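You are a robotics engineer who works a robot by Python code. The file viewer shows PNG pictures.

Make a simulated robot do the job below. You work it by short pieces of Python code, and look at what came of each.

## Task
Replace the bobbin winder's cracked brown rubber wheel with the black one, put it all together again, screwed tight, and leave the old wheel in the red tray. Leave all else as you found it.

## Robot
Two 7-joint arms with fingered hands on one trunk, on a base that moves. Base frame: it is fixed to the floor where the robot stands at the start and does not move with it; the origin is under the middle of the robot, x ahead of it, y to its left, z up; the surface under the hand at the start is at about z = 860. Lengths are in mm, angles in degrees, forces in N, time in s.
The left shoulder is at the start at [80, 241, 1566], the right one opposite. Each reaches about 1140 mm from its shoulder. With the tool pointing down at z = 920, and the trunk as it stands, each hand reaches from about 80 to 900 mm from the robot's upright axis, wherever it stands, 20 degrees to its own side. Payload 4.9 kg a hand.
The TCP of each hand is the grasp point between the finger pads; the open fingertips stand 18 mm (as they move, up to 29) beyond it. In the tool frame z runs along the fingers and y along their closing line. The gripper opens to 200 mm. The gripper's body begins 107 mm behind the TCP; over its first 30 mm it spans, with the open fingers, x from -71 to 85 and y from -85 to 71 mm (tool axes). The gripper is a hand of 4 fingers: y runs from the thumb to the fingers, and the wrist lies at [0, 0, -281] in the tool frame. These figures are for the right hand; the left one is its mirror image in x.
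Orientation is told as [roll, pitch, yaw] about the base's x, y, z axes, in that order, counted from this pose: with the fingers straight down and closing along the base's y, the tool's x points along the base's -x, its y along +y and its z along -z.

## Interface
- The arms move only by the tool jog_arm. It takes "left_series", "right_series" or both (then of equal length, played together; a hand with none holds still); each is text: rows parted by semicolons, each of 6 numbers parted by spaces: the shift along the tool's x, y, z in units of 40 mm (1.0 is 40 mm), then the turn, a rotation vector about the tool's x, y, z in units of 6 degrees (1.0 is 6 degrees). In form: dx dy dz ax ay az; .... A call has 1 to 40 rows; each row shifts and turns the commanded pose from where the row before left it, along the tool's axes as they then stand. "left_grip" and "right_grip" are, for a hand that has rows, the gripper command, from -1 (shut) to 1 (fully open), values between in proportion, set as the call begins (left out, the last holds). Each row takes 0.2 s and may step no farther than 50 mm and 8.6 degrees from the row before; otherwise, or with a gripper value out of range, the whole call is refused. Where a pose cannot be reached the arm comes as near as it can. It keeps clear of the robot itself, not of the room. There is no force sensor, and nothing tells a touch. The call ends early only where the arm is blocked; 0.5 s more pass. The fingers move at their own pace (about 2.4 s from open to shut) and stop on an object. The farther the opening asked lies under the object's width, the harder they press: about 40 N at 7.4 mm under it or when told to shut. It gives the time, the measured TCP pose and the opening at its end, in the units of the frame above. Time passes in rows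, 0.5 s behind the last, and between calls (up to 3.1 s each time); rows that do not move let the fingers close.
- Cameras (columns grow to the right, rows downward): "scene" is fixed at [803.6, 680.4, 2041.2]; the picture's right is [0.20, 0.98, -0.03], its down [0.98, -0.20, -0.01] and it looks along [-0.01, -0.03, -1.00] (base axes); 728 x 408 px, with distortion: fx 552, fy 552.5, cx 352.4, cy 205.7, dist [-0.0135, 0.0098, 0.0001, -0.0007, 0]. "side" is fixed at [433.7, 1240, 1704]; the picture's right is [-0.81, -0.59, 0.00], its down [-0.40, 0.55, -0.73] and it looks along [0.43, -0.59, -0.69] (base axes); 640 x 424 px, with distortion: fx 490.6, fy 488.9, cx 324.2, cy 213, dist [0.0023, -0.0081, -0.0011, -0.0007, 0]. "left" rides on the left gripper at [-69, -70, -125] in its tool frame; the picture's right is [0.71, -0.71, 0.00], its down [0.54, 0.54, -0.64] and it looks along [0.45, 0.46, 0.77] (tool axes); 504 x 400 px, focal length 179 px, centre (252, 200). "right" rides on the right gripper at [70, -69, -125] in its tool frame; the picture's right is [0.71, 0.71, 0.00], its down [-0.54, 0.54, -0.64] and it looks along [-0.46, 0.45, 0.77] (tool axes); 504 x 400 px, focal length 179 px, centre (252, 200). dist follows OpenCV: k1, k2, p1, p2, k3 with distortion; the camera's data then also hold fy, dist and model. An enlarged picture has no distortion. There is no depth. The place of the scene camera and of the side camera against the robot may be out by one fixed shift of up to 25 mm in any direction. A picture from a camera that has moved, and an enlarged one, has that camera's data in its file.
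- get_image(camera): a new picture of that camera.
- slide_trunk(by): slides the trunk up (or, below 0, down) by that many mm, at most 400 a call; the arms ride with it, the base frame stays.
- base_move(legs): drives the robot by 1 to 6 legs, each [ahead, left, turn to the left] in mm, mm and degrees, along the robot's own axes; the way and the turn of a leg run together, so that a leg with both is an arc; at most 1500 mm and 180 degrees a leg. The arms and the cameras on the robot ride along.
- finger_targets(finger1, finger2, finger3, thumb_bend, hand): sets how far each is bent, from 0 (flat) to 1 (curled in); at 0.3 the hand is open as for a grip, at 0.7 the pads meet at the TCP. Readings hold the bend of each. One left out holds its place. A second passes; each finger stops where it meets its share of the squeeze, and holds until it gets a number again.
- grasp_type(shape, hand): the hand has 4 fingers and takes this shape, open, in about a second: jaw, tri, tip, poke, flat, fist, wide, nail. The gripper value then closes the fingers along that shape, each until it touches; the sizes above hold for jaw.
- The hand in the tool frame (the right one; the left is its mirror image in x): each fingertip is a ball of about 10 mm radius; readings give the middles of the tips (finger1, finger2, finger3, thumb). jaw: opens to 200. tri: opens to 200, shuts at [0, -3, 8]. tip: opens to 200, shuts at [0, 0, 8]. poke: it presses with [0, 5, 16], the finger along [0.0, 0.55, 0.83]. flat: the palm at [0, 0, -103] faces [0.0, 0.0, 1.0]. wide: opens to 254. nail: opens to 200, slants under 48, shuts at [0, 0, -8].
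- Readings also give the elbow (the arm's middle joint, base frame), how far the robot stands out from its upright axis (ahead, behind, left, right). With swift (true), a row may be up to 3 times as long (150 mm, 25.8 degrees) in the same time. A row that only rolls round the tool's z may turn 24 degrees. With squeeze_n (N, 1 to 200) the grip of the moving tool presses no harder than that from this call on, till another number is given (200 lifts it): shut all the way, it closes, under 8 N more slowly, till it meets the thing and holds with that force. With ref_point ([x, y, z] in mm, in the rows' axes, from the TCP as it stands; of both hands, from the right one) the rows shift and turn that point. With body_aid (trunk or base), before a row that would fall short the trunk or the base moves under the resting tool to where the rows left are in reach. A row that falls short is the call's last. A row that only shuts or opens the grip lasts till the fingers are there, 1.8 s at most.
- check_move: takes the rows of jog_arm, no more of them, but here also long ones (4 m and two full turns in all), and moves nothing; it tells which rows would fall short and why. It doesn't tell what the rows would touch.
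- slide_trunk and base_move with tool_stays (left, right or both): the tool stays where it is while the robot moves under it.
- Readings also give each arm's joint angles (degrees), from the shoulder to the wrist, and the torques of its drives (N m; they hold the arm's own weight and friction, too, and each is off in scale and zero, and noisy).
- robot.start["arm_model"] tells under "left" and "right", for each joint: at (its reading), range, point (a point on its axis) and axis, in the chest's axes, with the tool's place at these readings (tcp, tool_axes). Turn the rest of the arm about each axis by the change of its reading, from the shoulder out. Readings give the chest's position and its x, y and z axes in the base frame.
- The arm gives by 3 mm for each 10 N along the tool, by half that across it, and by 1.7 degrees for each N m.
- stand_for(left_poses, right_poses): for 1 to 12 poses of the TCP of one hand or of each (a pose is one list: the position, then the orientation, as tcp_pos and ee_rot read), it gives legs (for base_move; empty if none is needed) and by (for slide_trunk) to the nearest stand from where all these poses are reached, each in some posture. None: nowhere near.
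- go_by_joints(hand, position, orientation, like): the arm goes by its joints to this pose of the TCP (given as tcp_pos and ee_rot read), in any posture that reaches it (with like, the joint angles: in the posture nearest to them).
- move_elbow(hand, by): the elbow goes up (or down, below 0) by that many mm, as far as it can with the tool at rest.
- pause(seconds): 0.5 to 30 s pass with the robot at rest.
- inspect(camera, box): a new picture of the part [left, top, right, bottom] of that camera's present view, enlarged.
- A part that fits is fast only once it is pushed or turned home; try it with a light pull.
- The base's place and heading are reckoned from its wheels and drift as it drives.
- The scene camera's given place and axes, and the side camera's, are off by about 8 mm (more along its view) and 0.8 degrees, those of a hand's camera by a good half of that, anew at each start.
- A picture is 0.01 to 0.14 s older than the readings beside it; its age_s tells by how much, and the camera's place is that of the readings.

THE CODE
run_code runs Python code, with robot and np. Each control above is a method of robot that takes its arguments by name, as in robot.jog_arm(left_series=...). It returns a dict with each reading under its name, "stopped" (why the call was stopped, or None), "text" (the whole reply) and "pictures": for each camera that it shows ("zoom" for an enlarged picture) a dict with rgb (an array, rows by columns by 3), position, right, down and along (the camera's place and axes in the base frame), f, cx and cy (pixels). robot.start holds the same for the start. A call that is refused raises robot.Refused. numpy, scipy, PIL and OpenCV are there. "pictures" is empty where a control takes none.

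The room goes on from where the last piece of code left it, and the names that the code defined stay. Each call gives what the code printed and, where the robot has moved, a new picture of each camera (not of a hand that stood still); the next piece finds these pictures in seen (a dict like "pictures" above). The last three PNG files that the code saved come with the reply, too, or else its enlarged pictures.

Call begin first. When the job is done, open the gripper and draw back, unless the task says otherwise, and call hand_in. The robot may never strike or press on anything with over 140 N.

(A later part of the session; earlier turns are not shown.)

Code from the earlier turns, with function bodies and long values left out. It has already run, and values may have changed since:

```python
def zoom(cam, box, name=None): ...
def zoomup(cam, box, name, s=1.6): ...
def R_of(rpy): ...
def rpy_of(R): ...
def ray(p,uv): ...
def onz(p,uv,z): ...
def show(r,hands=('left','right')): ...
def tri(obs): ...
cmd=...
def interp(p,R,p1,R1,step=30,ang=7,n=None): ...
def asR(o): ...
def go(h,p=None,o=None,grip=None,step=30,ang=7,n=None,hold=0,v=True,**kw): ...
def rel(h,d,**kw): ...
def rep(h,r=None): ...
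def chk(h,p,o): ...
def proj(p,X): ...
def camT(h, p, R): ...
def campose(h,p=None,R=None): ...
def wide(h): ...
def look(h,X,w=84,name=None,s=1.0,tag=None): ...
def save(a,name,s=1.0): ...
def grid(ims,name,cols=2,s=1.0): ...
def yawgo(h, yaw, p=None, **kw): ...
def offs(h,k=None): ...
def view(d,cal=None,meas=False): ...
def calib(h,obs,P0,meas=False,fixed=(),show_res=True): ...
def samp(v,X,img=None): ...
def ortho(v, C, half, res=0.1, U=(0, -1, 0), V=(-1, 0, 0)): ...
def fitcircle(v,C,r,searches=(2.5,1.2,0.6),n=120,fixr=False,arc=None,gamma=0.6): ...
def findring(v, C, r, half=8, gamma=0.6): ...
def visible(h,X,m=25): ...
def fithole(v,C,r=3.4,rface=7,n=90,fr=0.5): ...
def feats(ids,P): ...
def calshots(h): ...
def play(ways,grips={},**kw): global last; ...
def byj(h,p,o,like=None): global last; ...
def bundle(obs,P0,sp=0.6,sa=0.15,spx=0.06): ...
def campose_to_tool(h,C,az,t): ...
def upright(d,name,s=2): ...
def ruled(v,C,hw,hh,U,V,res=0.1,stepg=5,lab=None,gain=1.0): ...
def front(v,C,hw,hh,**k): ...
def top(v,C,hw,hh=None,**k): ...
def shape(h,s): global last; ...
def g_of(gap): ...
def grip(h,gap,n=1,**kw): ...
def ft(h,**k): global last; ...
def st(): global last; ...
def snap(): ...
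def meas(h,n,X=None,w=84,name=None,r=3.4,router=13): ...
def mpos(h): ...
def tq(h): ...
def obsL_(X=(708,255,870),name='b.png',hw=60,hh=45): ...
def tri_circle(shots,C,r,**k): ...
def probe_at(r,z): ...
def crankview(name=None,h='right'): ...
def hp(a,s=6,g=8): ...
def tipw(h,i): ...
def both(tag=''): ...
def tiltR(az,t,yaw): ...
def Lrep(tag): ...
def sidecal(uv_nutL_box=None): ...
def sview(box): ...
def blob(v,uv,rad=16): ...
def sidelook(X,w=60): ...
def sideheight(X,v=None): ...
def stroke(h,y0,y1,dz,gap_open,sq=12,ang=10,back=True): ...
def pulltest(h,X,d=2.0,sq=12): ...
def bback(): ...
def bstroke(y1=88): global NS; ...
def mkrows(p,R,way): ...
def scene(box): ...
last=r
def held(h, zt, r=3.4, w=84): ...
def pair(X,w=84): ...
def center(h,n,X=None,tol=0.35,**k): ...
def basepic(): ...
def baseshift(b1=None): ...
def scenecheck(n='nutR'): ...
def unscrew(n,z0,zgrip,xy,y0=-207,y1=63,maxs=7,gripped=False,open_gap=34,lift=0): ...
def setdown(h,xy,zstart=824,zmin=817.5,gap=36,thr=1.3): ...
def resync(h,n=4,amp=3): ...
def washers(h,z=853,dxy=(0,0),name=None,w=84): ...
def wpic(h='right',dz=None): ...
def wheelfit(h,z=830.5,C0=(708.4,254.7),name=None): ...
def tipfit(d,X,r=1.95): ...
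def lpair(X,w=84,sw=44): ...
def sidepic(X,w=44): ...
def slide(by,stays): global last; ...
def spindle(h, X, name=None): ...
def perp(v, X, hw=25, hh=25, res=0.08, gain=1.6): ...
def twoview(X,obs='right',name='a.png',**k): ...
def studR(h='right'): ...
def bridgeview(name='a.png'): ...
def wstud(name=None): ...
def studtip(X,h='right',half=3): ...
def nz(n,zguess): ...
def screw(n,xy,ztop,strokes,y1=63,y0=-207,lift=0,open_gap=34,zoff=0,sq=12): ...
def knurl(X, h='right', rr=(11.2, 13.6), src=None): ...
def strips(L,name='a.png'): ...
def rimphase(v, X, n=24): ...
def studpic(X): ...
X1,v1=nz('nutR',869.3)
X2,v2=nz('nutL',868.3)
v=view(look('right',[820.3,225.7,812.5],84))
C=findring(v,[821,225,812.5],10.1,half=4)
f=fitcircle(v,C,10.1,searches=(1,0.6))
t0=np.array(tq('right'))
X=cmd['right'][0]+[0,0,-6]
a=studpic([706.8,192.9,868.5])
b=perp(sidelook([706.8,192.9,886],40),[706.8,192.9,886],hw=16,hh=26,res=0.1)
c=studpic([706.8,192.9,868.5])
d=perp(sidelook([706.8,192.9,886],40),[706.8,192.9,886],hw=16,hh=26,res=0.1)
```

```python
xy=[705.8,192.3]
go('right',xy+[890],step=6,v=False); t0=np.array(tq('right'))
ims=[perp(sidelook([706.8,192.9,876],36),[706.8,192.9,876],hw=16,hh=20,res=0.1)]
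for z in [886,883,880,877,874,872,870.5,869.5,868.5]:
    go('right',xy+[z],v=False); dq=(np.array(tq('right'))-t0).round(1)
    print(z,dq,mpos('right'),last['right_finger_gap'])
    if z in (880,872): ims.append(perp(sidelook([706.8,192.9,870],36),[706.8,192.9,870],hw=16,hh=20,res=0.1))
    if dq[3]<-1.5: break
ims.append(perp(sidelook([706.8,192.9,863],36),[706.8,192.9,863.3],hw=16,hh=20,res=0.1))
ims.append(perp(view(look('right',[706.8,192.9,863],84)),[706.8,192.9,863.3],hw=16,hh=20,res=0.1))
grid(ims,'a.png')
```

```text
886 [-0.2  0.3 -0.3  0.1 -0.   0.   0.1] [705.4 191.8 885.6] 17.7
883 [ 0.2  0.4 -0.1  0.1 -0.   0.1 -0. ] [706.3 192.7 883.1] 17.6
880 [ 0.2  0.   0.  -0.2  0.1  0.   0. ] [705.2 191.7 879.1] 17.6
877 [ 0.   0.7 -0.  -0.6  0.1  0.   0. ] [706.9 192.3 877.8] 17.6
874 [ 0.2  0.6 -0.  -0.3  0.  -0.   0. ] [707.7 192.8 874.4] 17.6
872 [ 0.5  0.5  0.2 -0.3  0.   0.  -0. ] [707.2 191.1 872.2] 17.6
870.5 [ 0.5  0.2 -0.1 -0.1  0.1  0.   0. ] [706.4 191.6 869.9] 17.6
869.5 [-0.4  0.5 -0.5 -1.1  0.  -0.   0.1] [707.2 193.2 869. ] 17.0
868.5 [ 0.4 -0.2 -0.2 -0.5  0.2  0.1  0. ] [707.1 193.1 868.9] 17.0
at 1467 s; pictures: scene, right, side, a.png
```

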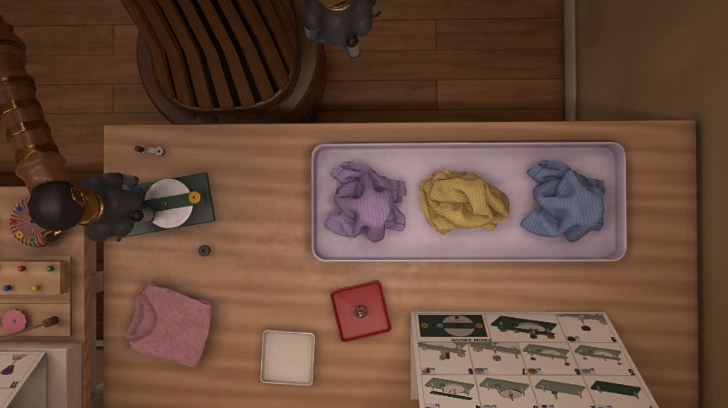

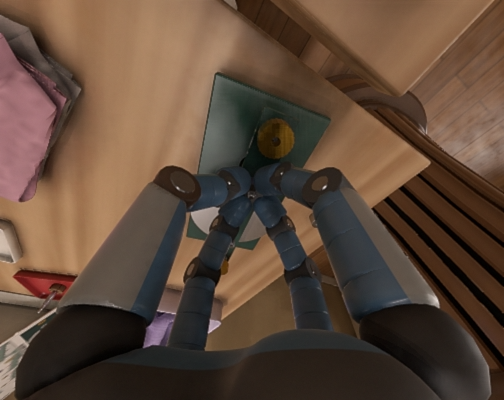

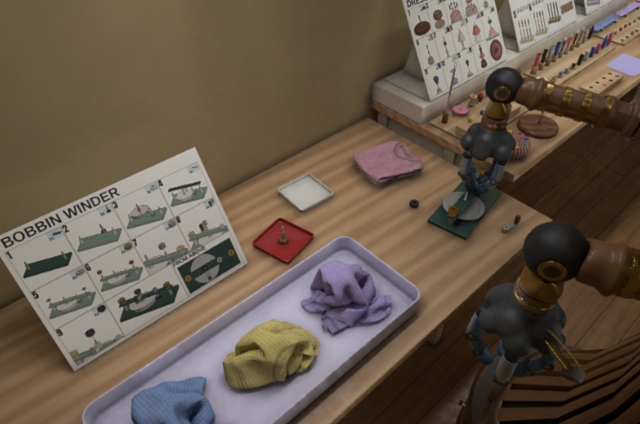

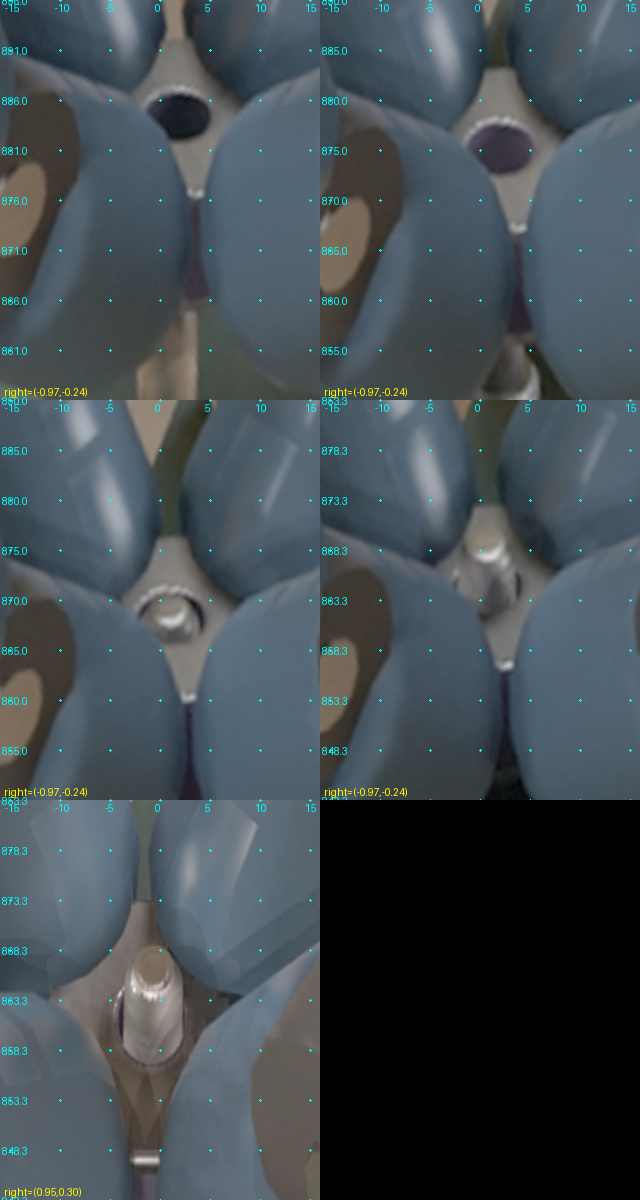

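```python
rel('right',[0.3,0,0.6],v=False)
grip('right',30,2)
rel('right',[0,0,40],step=6,v=False)
yawgo('right',88,[590,250,915],step=20)
a=perp(sidelook([706.8,192.9,860],30),[706.8,192.9,860],hw=20,hh=20,res=0.07)
shape('right','tip')
go('right',grip=g_of(34),hold=2)
go('right',[590,250,850],step=15)
v=view(look('right',[585,235,815],130)); save(top(v,[585,235,815.8],45,res=0.12,stepg=10,gain=1.4),'b.png')
save(a,'a.png')
print(last['right_fingertips'])
```

```text
r gap 30.3 [0.64, 0.64, 0.64, 0.64] [[23.8, 0.1, 8.0], [0.1, 23.9, 8.0], [-23.5, 1.1, 7.2], [-0.1, -25.0, 8.0]]
r cmd [590. 250. 915.] [ 0.  0. 88.] err [0.1 1.  0.3] [-0.3 -0.2  0. ] gap 30.0 J [-21.1, -11.4, -11.1, 111.9, -2.5, -100.7, -154.0]
r cmd [590. 250. 915.] [ 0.  0. 88.] err [0.2 0.7 0.4] [-0.2 -0.2  0. ] gap 33.7 J [-21.1, -11.3, -11.0, 111.9, -2.4, -100.8, -154.0]
r cmd [590. 250. 850.] [ 0.  0. 88.] err [-0.8 -0.5 -0.1] [-0.2 -0.1  0. ] gap 34.0 J [-21.2, -11.5, -10.6, 103.1, -2.3, -91.9, -154.0]
[[144.0, 0.0, -10.9], [0.1, 26.2, 7.2], [-144.0, -0.3, -10.2], [0.2, -26.7, 7.6]]
at 1479 s; pictures: scene, right, side, b.png, a.png
```

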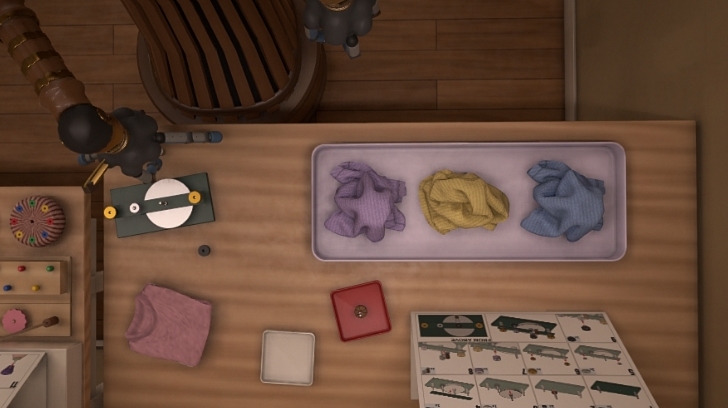

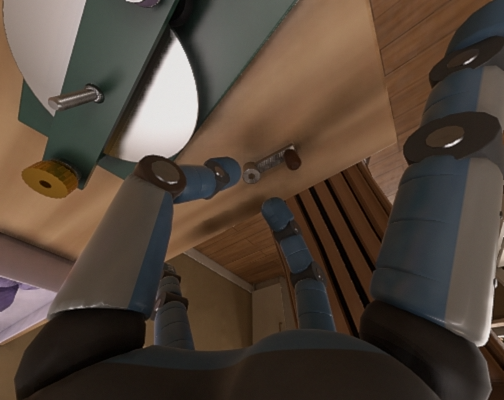

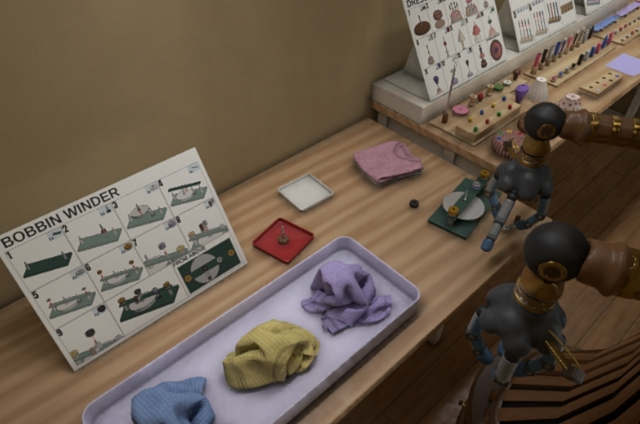

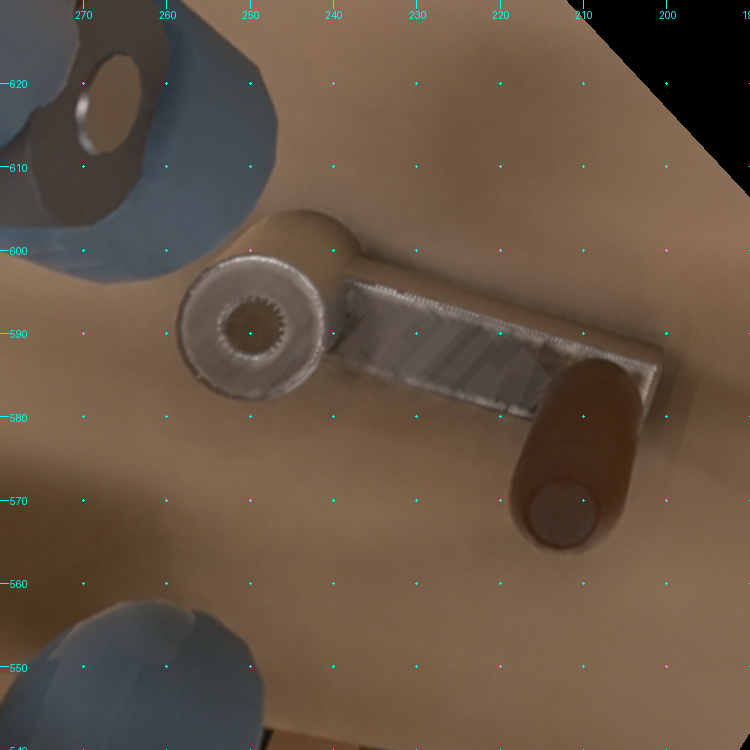

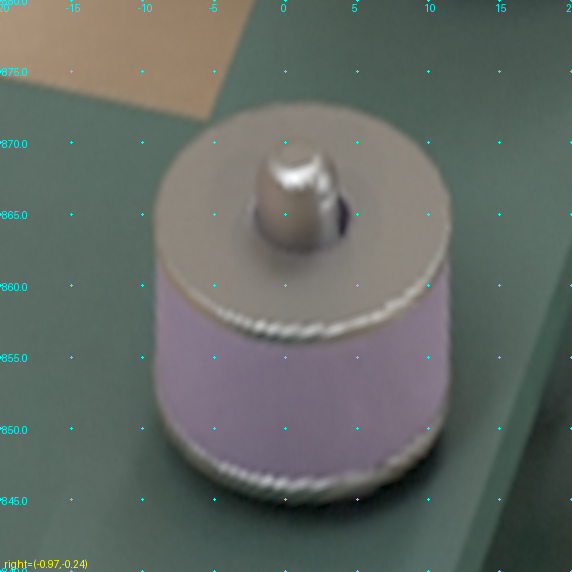

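```python
yawgo('right',75,[590.7,249.8,828],step=8)
resync('right',n=4,amp=2)
v=view(look('right',[590.7,249.8,815.8],84)); C=findring(v,[590.7,249.8,815.8],8.6,half=4); f=fitcircle(v,C,8.6,searches=(0.8,0.5)); print(f)
go('right',[f['C'][0],f['C'][1],821],step=3)
v=view(look('right',[590.7,249.8,815.8],84)); C=findring(v,[590.7,249.8,815.8],8.6,half=4); f=fitcircle(v,C,8.6,searches=(0.8,0.5)); print(f)
t0=np.array(tq('right'))
go('right',[f['C'][0],f['C'][1],819.6],step=2); print((np.array(tq('right'))-t0).round(1))
v=view(look('right',[585,235,815],130)); save(top(v,[585,235,815.8],45,res=0.12,stepg=10,gain=1.4),'b.png')
twoview([590.7,249.8,815.8],hw=30,hh=22,res=0.1)
```

```text
r cmd [590.7 249.8 828. ] [ 0.  0. 75.] err [-1.  -0.4 -1.1] [-0.1  0.1  0.2] gap 34.0 J [-19.5, -11.2, -11.6, 99.7, -2.2, -88.8, -141.5]
resync [-0.39  0.97 -1.32] [0.97 0.47 0.24] rot [-0.02  0.11  0.2 ]
{'C': array([590.15, 249.03, 815.8 ]), 'r': np.float64(8.617028682538404), 'uv': array([257.82, 196.98]), 'mad': 0.08566473306059397, 'n': 120}
r cmd [590.2 249.  821. ] [ 0.  0. 75.] err [-0.2 -0.3  1.9] [0.  0.1 0.2] gap 34.0 J [-19.5, -11.2, -11.5, 99.0, -2.2, -88.1, -141.7]
{'C': array([590.18, 248.21, 815.8 ]), 'r': np.float64(8.427175845792442), 'uv': array([259.9 , 194.47]), 'mad': 0.10183884263298193, 'n': 120}
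r cmd [590.2 248.2 819.6] [ 0.  0. 75.] err [-0.2 -0.  -0.1] [0.  0.1 0.2] gap 34.0 J [-19.5, -11.1, -11.4, 98.6, -2.1, -87.8, -141.8]
[ 0.1  0.6 -0.2 -0.2  0.  -0.   0. ]
at 1485 s; pictures: scene, right, side, b.png, a.png
```

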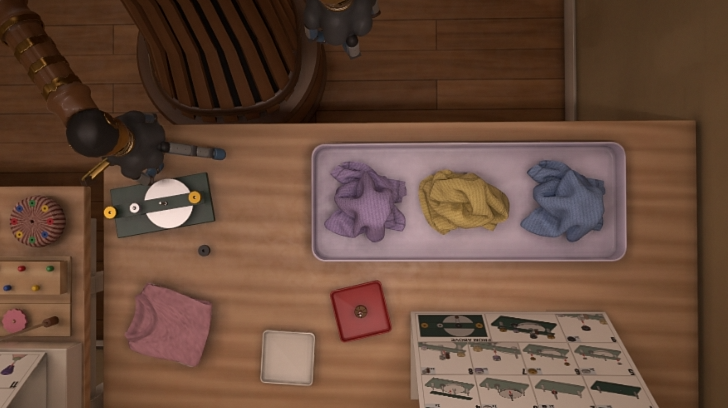

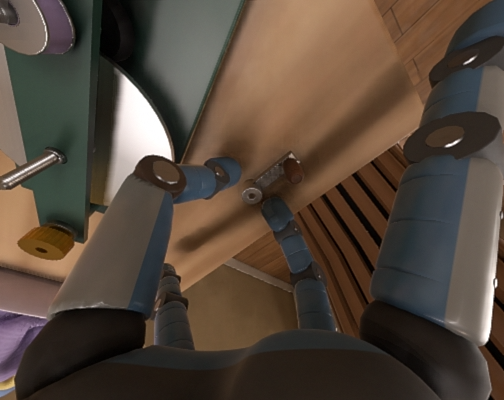

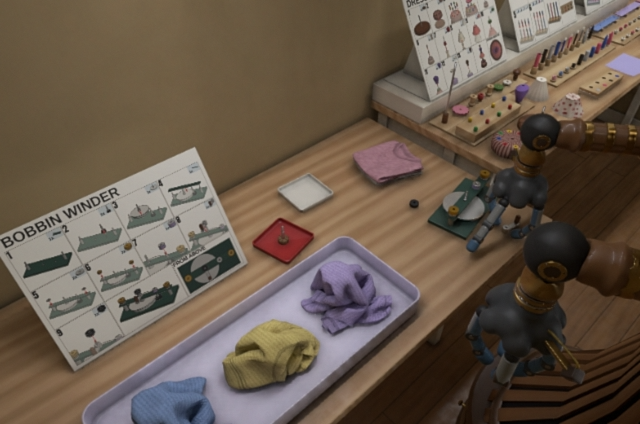

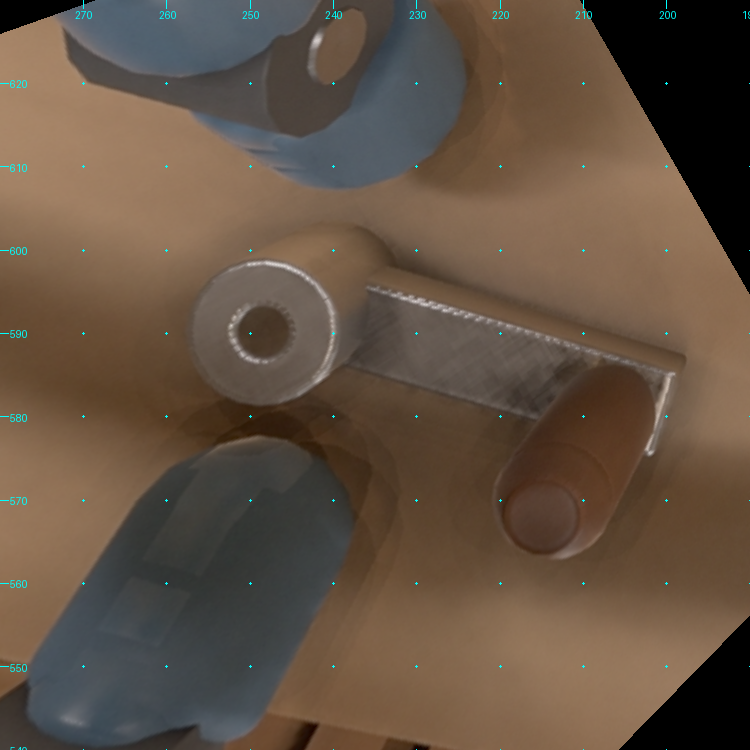

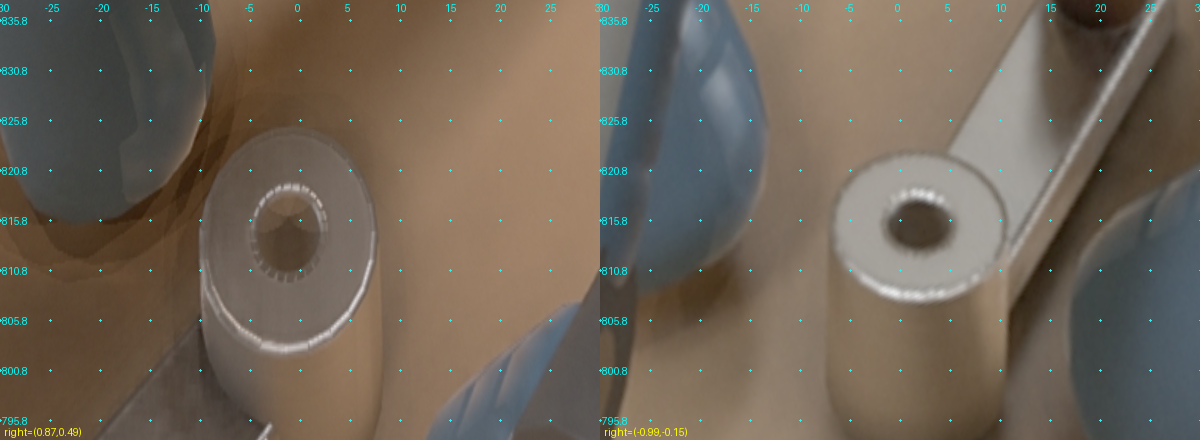

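```python
go('right',[590.0,248.7,819.3],v=False)
grip('right',8,3,squeeze_n=20)
a,b=twoview([590.2,249.0,815.8],hw=30,hh=22,res=0.1)
rel('right',[0,0,12],step=3)
c,d=twoview([590.2,249.0,827.8],hw=30,hh=22,res=0.1)
grid([a,b,c,d],'a.png')
v=view(look('right',[585,235,827],130)); save(top(v,[585,235,827.8],45,res=0.12,stepg=10,gain=1.4),'b.png')
print(last['right_fingertips'])
```

```text
r gap 12.5 [0.0, 0.71, 0.0, 0.68] [[141.2, 0.4, -8.6], [0.4, 10.0, 5.1], [-139.0, 0.7, -7.3], [-0.2, -9.1, 5.6]]
r cmd [590.  248.7 831.3] [ 0.  0. 75.] err [-0.3 -0.6  3.7] [0.  0.1 0.2] gap 9.2 J [-19.6, -11.4, -11.4, 100.7, -2.2, -89.5, -141.8]
[[142.7, 0.0, -10.8], [0.0, 12.5, 6.9], [-140.3, -0.4, -8.4], [-0.2, -13.1, 8.3]]
at 1488 s; pictures: scene, right, side, a.png, b.png
```

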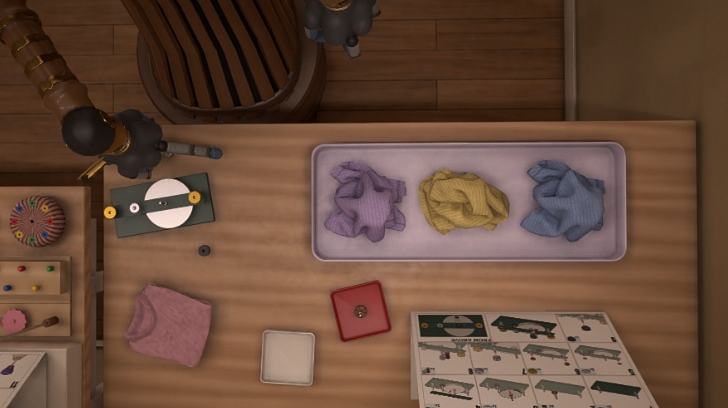

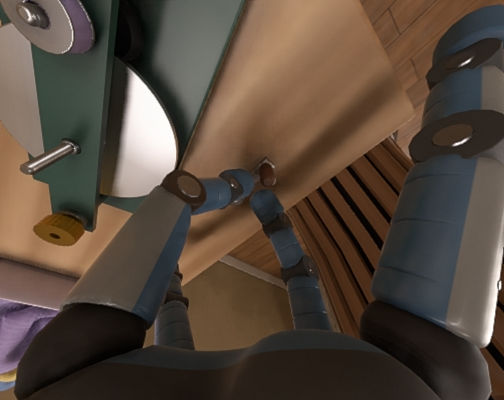

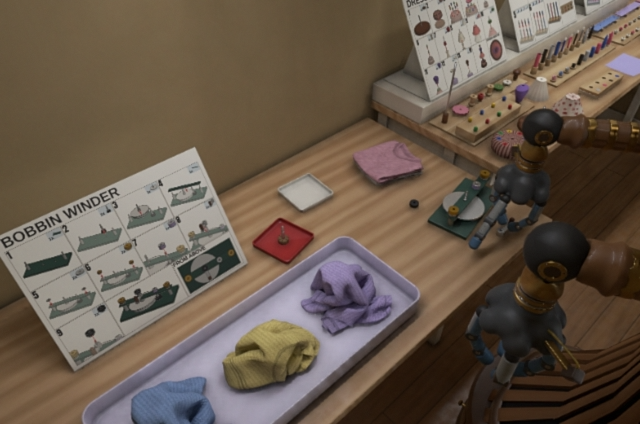

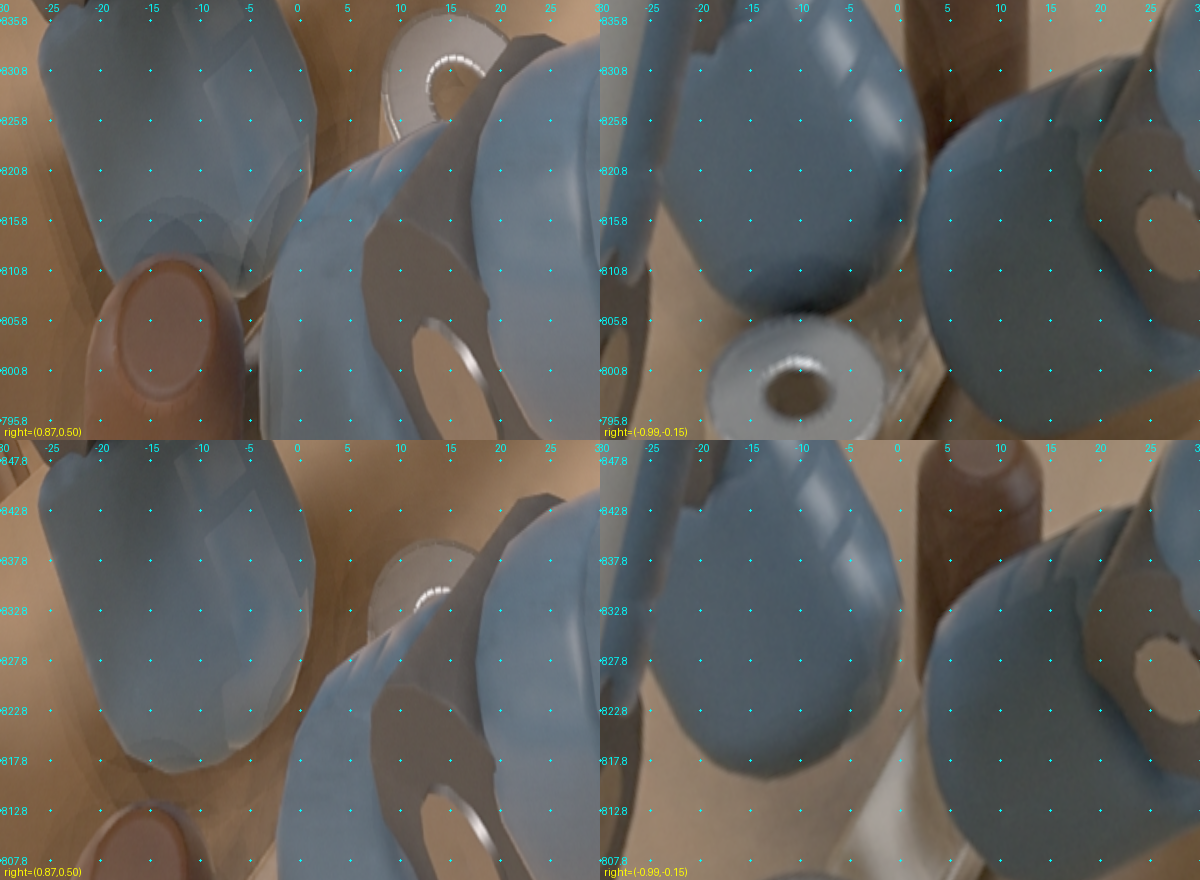

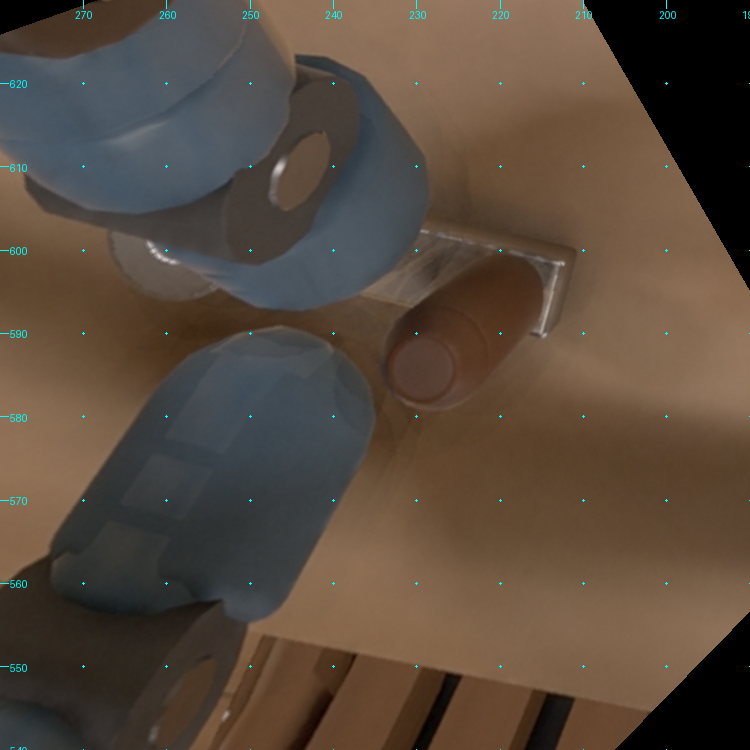

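```python
go('right',grip=g_of(34),v=False,hold=1)
rel('right',[0,0,45],step=8,v=False)
shape('right','jaw')
go('right',grip=g_of(40),v=False,hold=2)
yawgo('right',-60,[598,268,880],ang=8)
resync('right',n=4,amp=2)
v=view(look('right',[595,250,815],130)); save(top(v,[595,250,815.8],45,res=0.12,stepg=10,gain=1.4),'b.png')
save(perp(sidelook([598,268,815],40),[598,268,815.8],hw=35,hh=30,res=0.1),'a.png')
```

```text
r cmd [598. 268. 880.] [  0.   0. -60.] err [0.5 0.  1. ] [ 0.   0.  -0.3] gap 40.0 J [-4.9, -10.5, -26.0, 105.6, -4.6, -96.1, -7.2]
resync [ 0.24 -0.22  0.01] [0.44 0.51 1.17] rot [-0.09 -0.05 -0.1 ]
at 1501 s; pictures: scene, right, side, b.png, a.png
```

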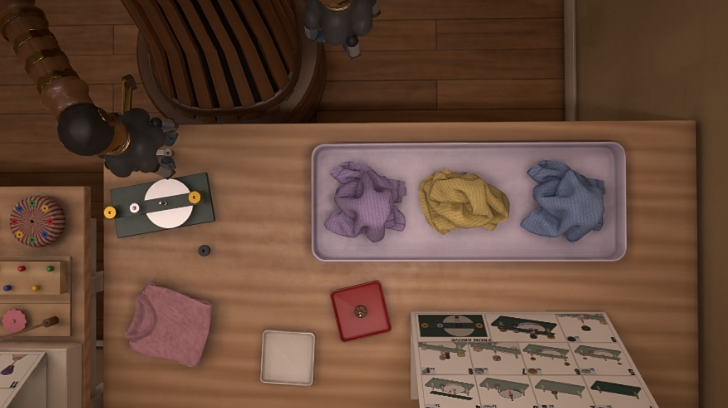

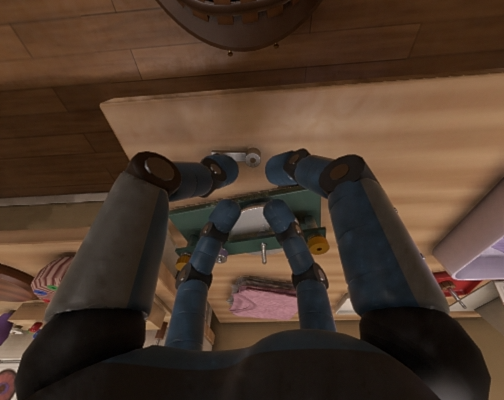

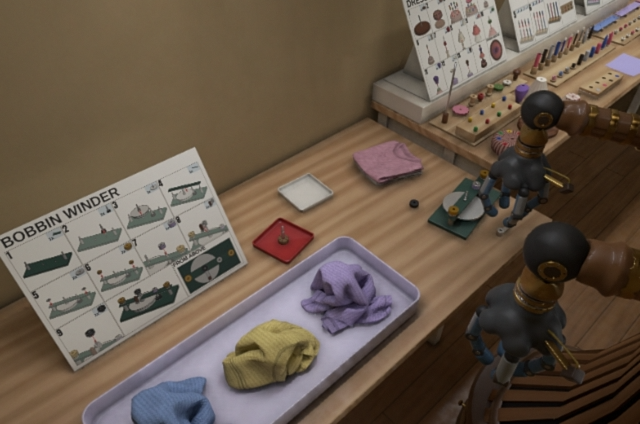

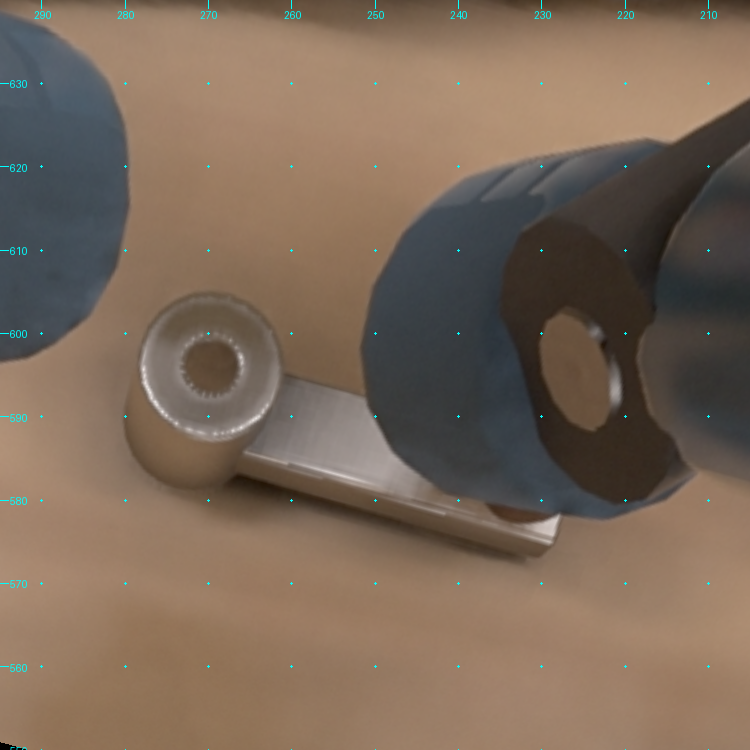

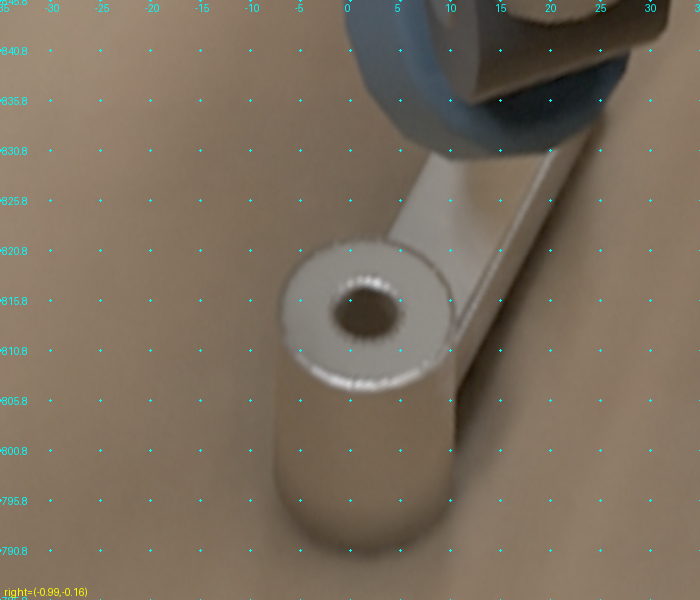

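```python
go('right',grip=g_of(32),v=False,hold=1)
yawgo('right',-60.8,[596.1,269.6,845],step=12,v=False)
go('right',[596.1,269.6,826],step=5)
resync('right',n=4,amp=2)
def hubfit(X,r=8.6):
    v=view(look('right',X,84)); C=findring(v,X,r,half=4); f=fitcircle(v,C,r,searches=(0.8,0.5)); print('hub',f['C'].round(2),round(f['r'],2),round(f['mad'],2),'err',(mpos('right')-cmd['right'][0]).round(1)); return f
f=hubfit([596.1,269.6,815.8])
go('right',[f['C'][0],f['C'][1],821.0],step=3)
f=hubfit([596.1,269.6,815.8])
a,b=twoview([596.1,269.6,815.8],hw=30,hh=22,res=0.1)
grip('right',9,3,squeeze_n=12)
c,d=twoview([596.1,269.6,815.8],hw=30,hh=22,res=0.1)
grid([a,b,c,d],'a.png')
```

```text
r cmd [596.1 269.6 826. ] [  0.    0.  -60.8] err [ 0.4 -1.2 -0.5] [-0.1  0.4  0.3] gap 31.5 J [-5.0, -10.2, -25.8, 97.7, -4.5, -88.7, -6.4]
resync [-0.83 -0.64  0.35] [0.47 0.98 0.78] rot [-0.12  0.22  0.2 ]
hub [597.31 268.11 815.8 ] 8.67 0.12 err [-0.1  1.7 -0.6]
r cmd [597.3 268.1 821. ] [  0.    0.  -60.8] err [-0.3  0.8 -1.3] [-0.   0.2  0.2] gap 31.5 J [-5.0, -9.9, -25.7, 96.8, -4.3, -88.0, -6.4]
hub [596.88 268.07 815.8 ] 8.62 0.12 err [-0.3  0.8 -1.3]
r gap 19.4 [0.68, 0.69, 0.68, 0.66] [[16.5, 0.6, 7.5], [0.5, 16.2, 6.2], [-15.5, -0.7, 7.0], [-0.1, -17.0, 7.8]]
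at 1509 s; pictures: scene, right, side, a.png
```

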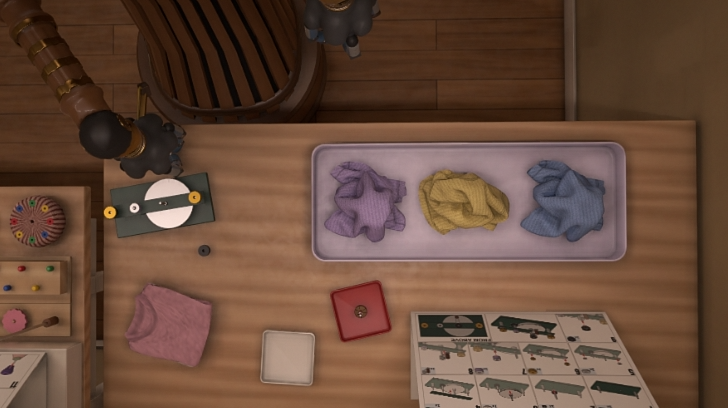

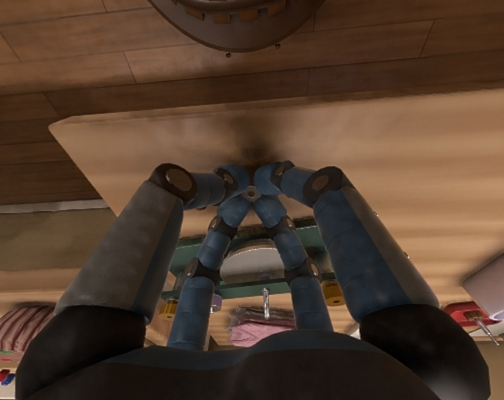

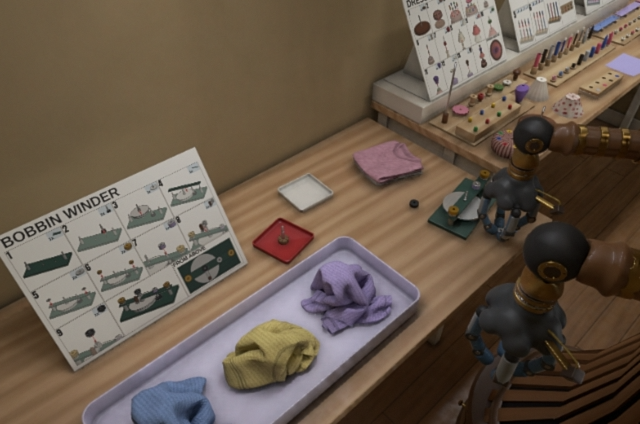

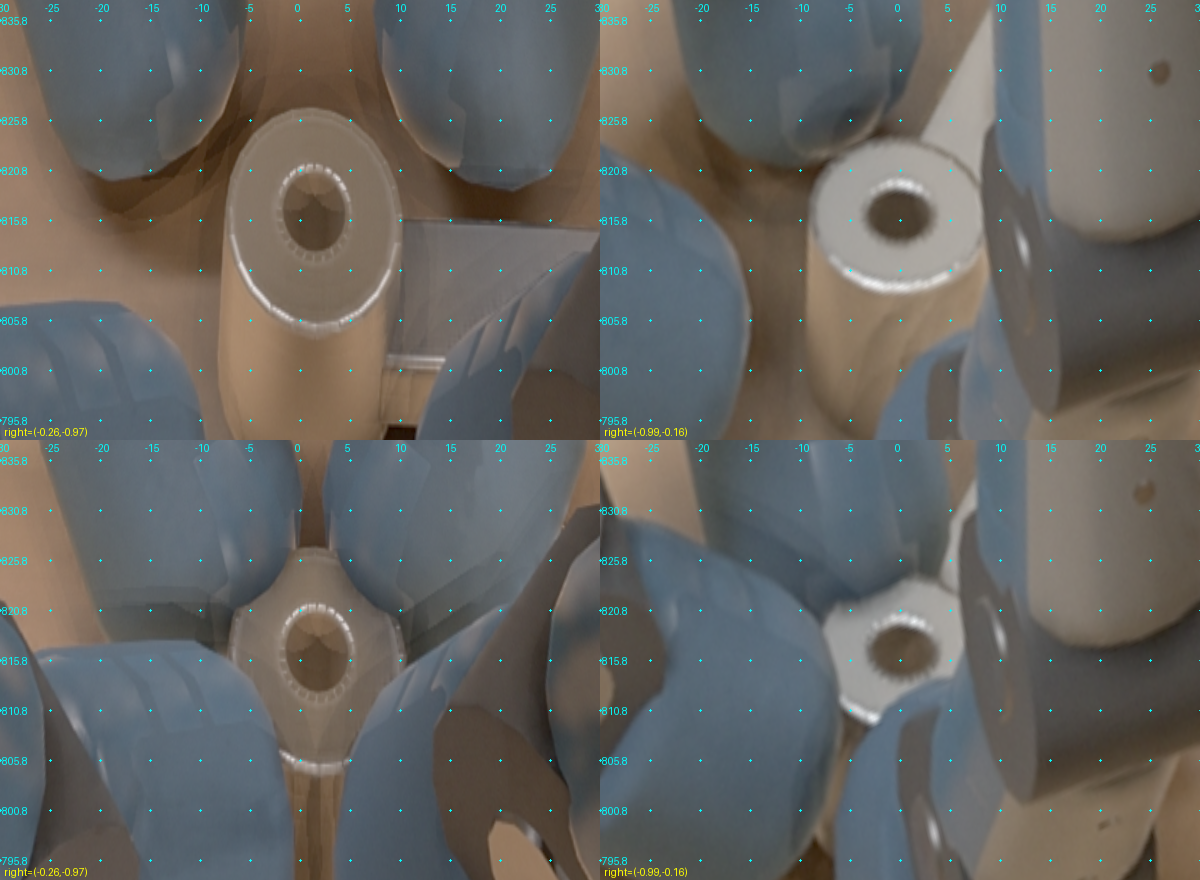

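```python
go('right',v=False,hold=3); print(last['right_finger_gap'],last['right_fingertips'])
rel('right',[0,0,8],step=2)
c,d=twoview([596.9,268.1,823.8],hw=40,hh=25,res=0.12)
print(last['right_fingertips'])
f=hubfit([597,268,823.8])
```

```text
19.0 [[16.5, 0.6, 7.5], [-0.1, 14.9, 7.0], [-15.5, -0.7, 7.0], [-0.1, -17.0, 7.8]]
r cmd [597.3 268.1 829. ] [  0.    0.  -60.8] err [1.  0.4 1.8] [-0.   0.1 -0.2] gap 19.0 J [-5.0, -10.2, -25.7, 98.3, -4.4, -89.2, -6.1]
[[16.5, 0.6, 7.5], [-0.1, 14.9, 7.0], [-15.5, -0.7, 7.0], [0.1, -18.2, 7.5]]
hub [596.45 267.42 823.8 ] 8.48 0.24 err [1.  0.4 1.8]
at 1511 s; pictures: scene, right, side, a.png
```

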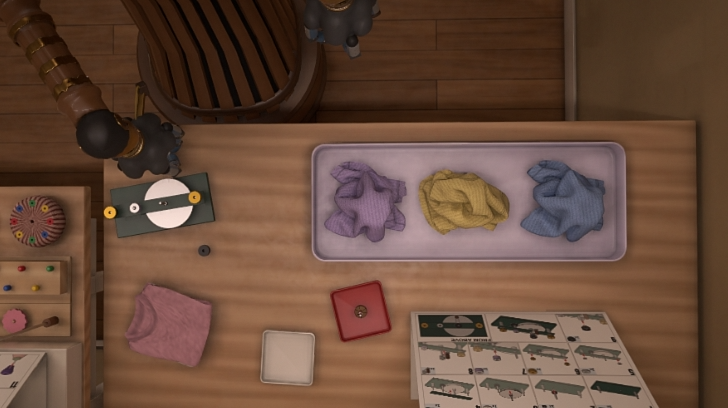

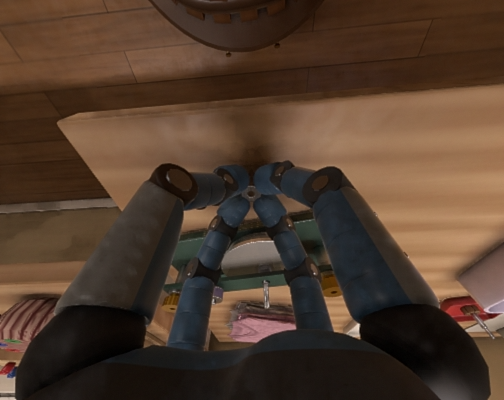

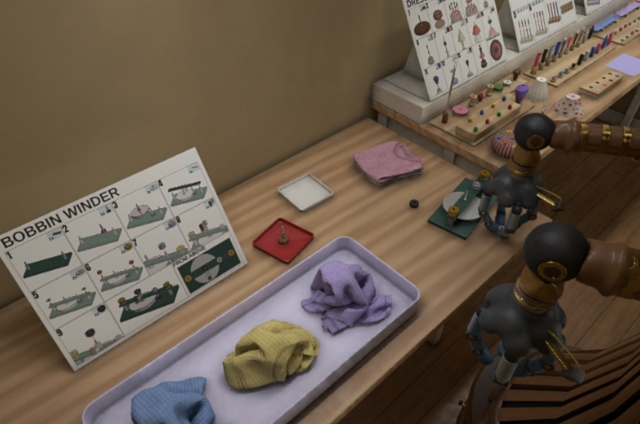

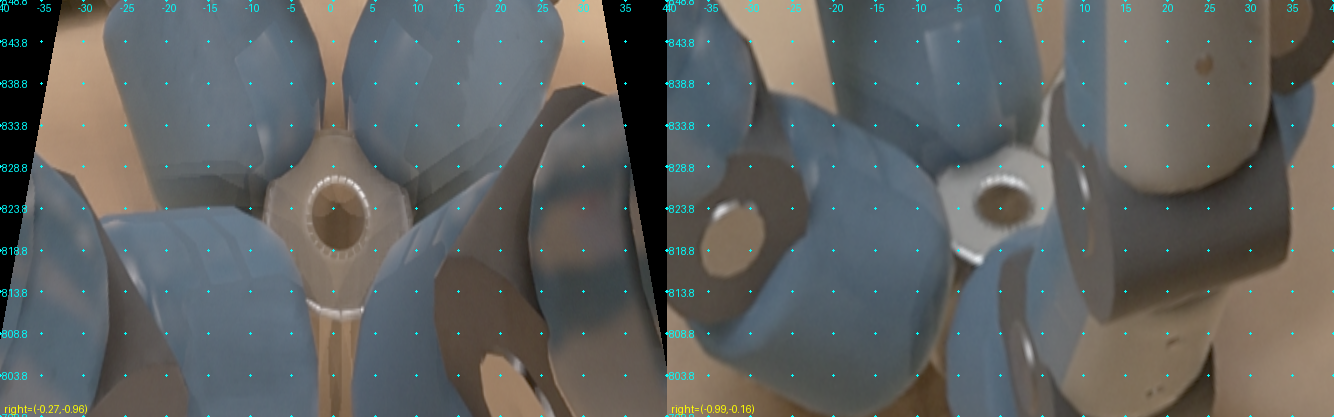

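```python
rel('right',[0,0,25],step=4,v=False)
yawgo('right',-117,ang=6,v=False)
X=cmd['right'][0]+[0,0,-5.7]
a=perp(sidelook(X+[-15,0,0],50),X+[-15,-2.5,0],hw=50,hh=40,res=0.12)
v=view(look('right',X,170)); b=top(v,X,60,res=0.18,stepg=10,gain=1.5)
save(a,'a.png'); save(b,'b.png')
```

```text
at 1516 s; pictures: scene, right, side, a.png, b.png
```

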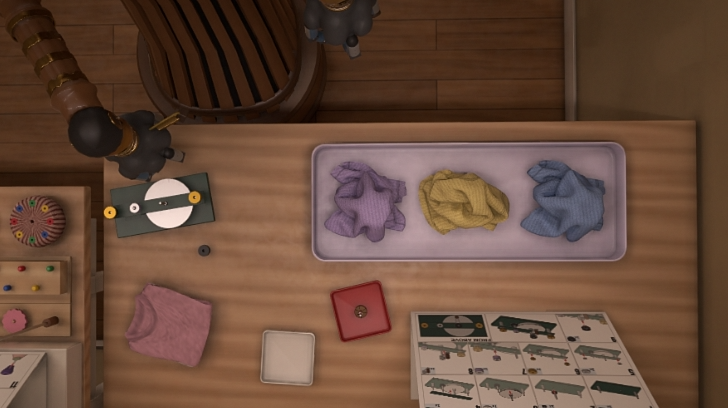

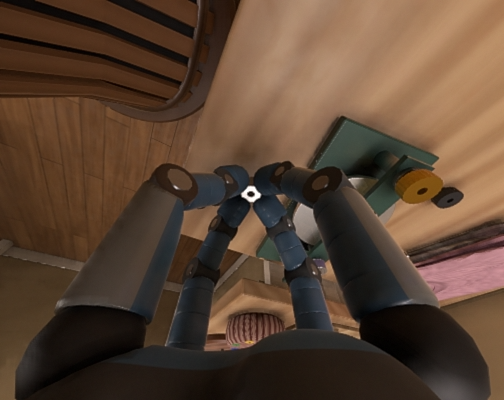

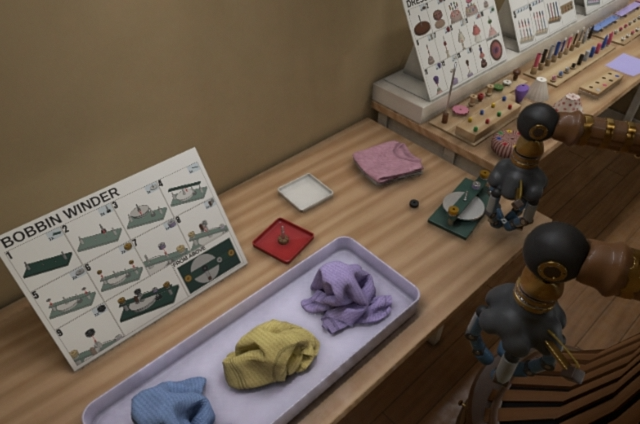

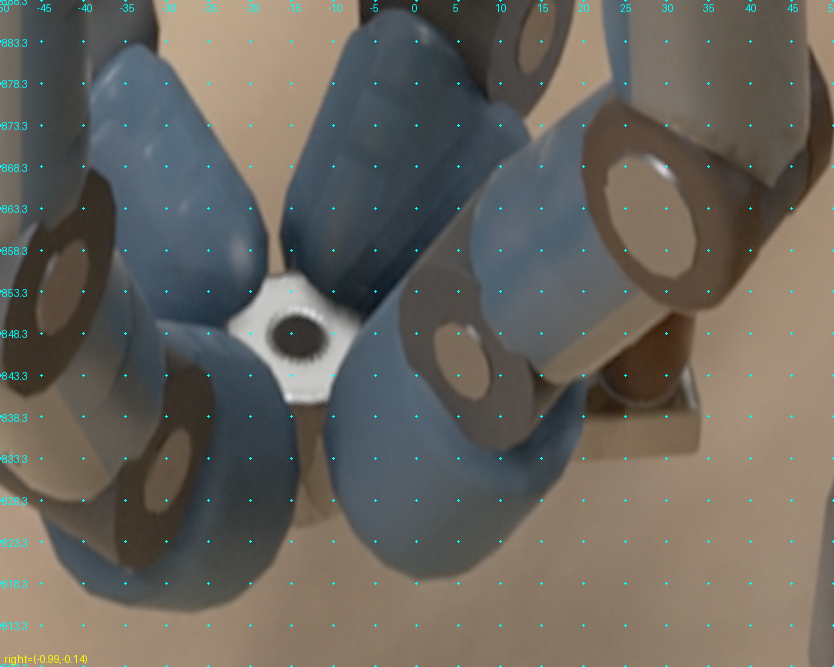

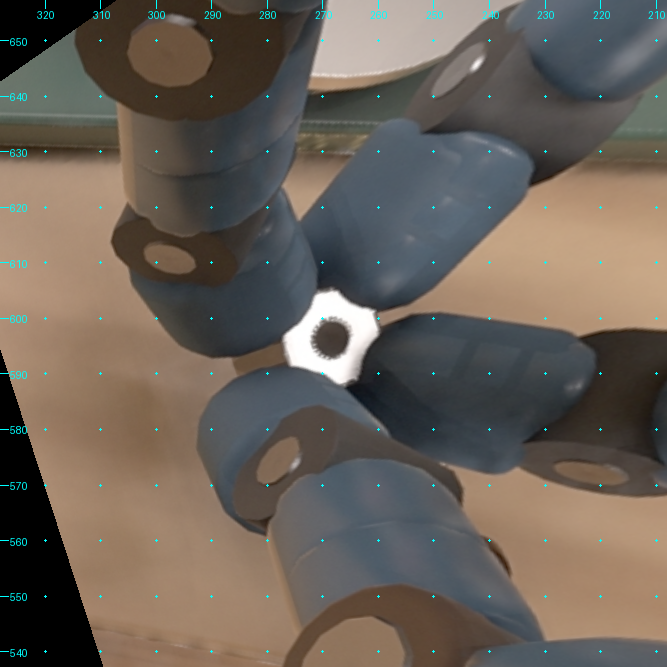

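```python
rel('right',[0,0,64],step=10,v=False)
go('right',[708.6,254.7,918],step=12)
S0=np.array([708.6,254.7,878])
a=studpic(S0); print(mpos('right')-cmd['right'][0])
b=perp(sidelook([708.6,254.7,895],40),[708.6,254.7,895],hw=16,hh=26,res=0.1)
e=top(view(look('right',cmd['right'][0]+[0,0,-6],84)),cmd['right'][0]+[0,0,-6],10,res=0.05,gain=1.3)
yawgo('right',-27,ang=6)
c=studpic(S0)
d=perp(sidelook([708.6,254.7,895],40),[708.6,254.7,895],hw=16,hh=26,res=0.1)
g=top(view(look('right',cmd['right'][0]+[0,0,-6],84)),cmd['right'][0]+[0,0,-6],10,res=0.05,gain=1.3)
grid([a,c,e,g],'a.png'); grid([b,d],'b.png')
```

```text
r cmd [708.6 254.7 918. ] [   0.    0. -117.] err [ 2.3 -0.1 -0.1] [-0.2  0.2  0.1] gap 19.5 J [1.7, 3.8, -31.6, 97.8, 1.9, -101.2, 49.7]
[ 2.32 -0.1  -0.09]
r cmd [708.6 254.7 918. ] [  0.   0. -27.] err [ 2.2 -0.6 -0.5] [-0.1  0.  -0. ] gap 19.9 J [4.0, 3.8, -34.0, 97.9, 2.1, -101.0, -40.1]
at 1523 s; pictures: scene, right, side, a.png, b.png
```

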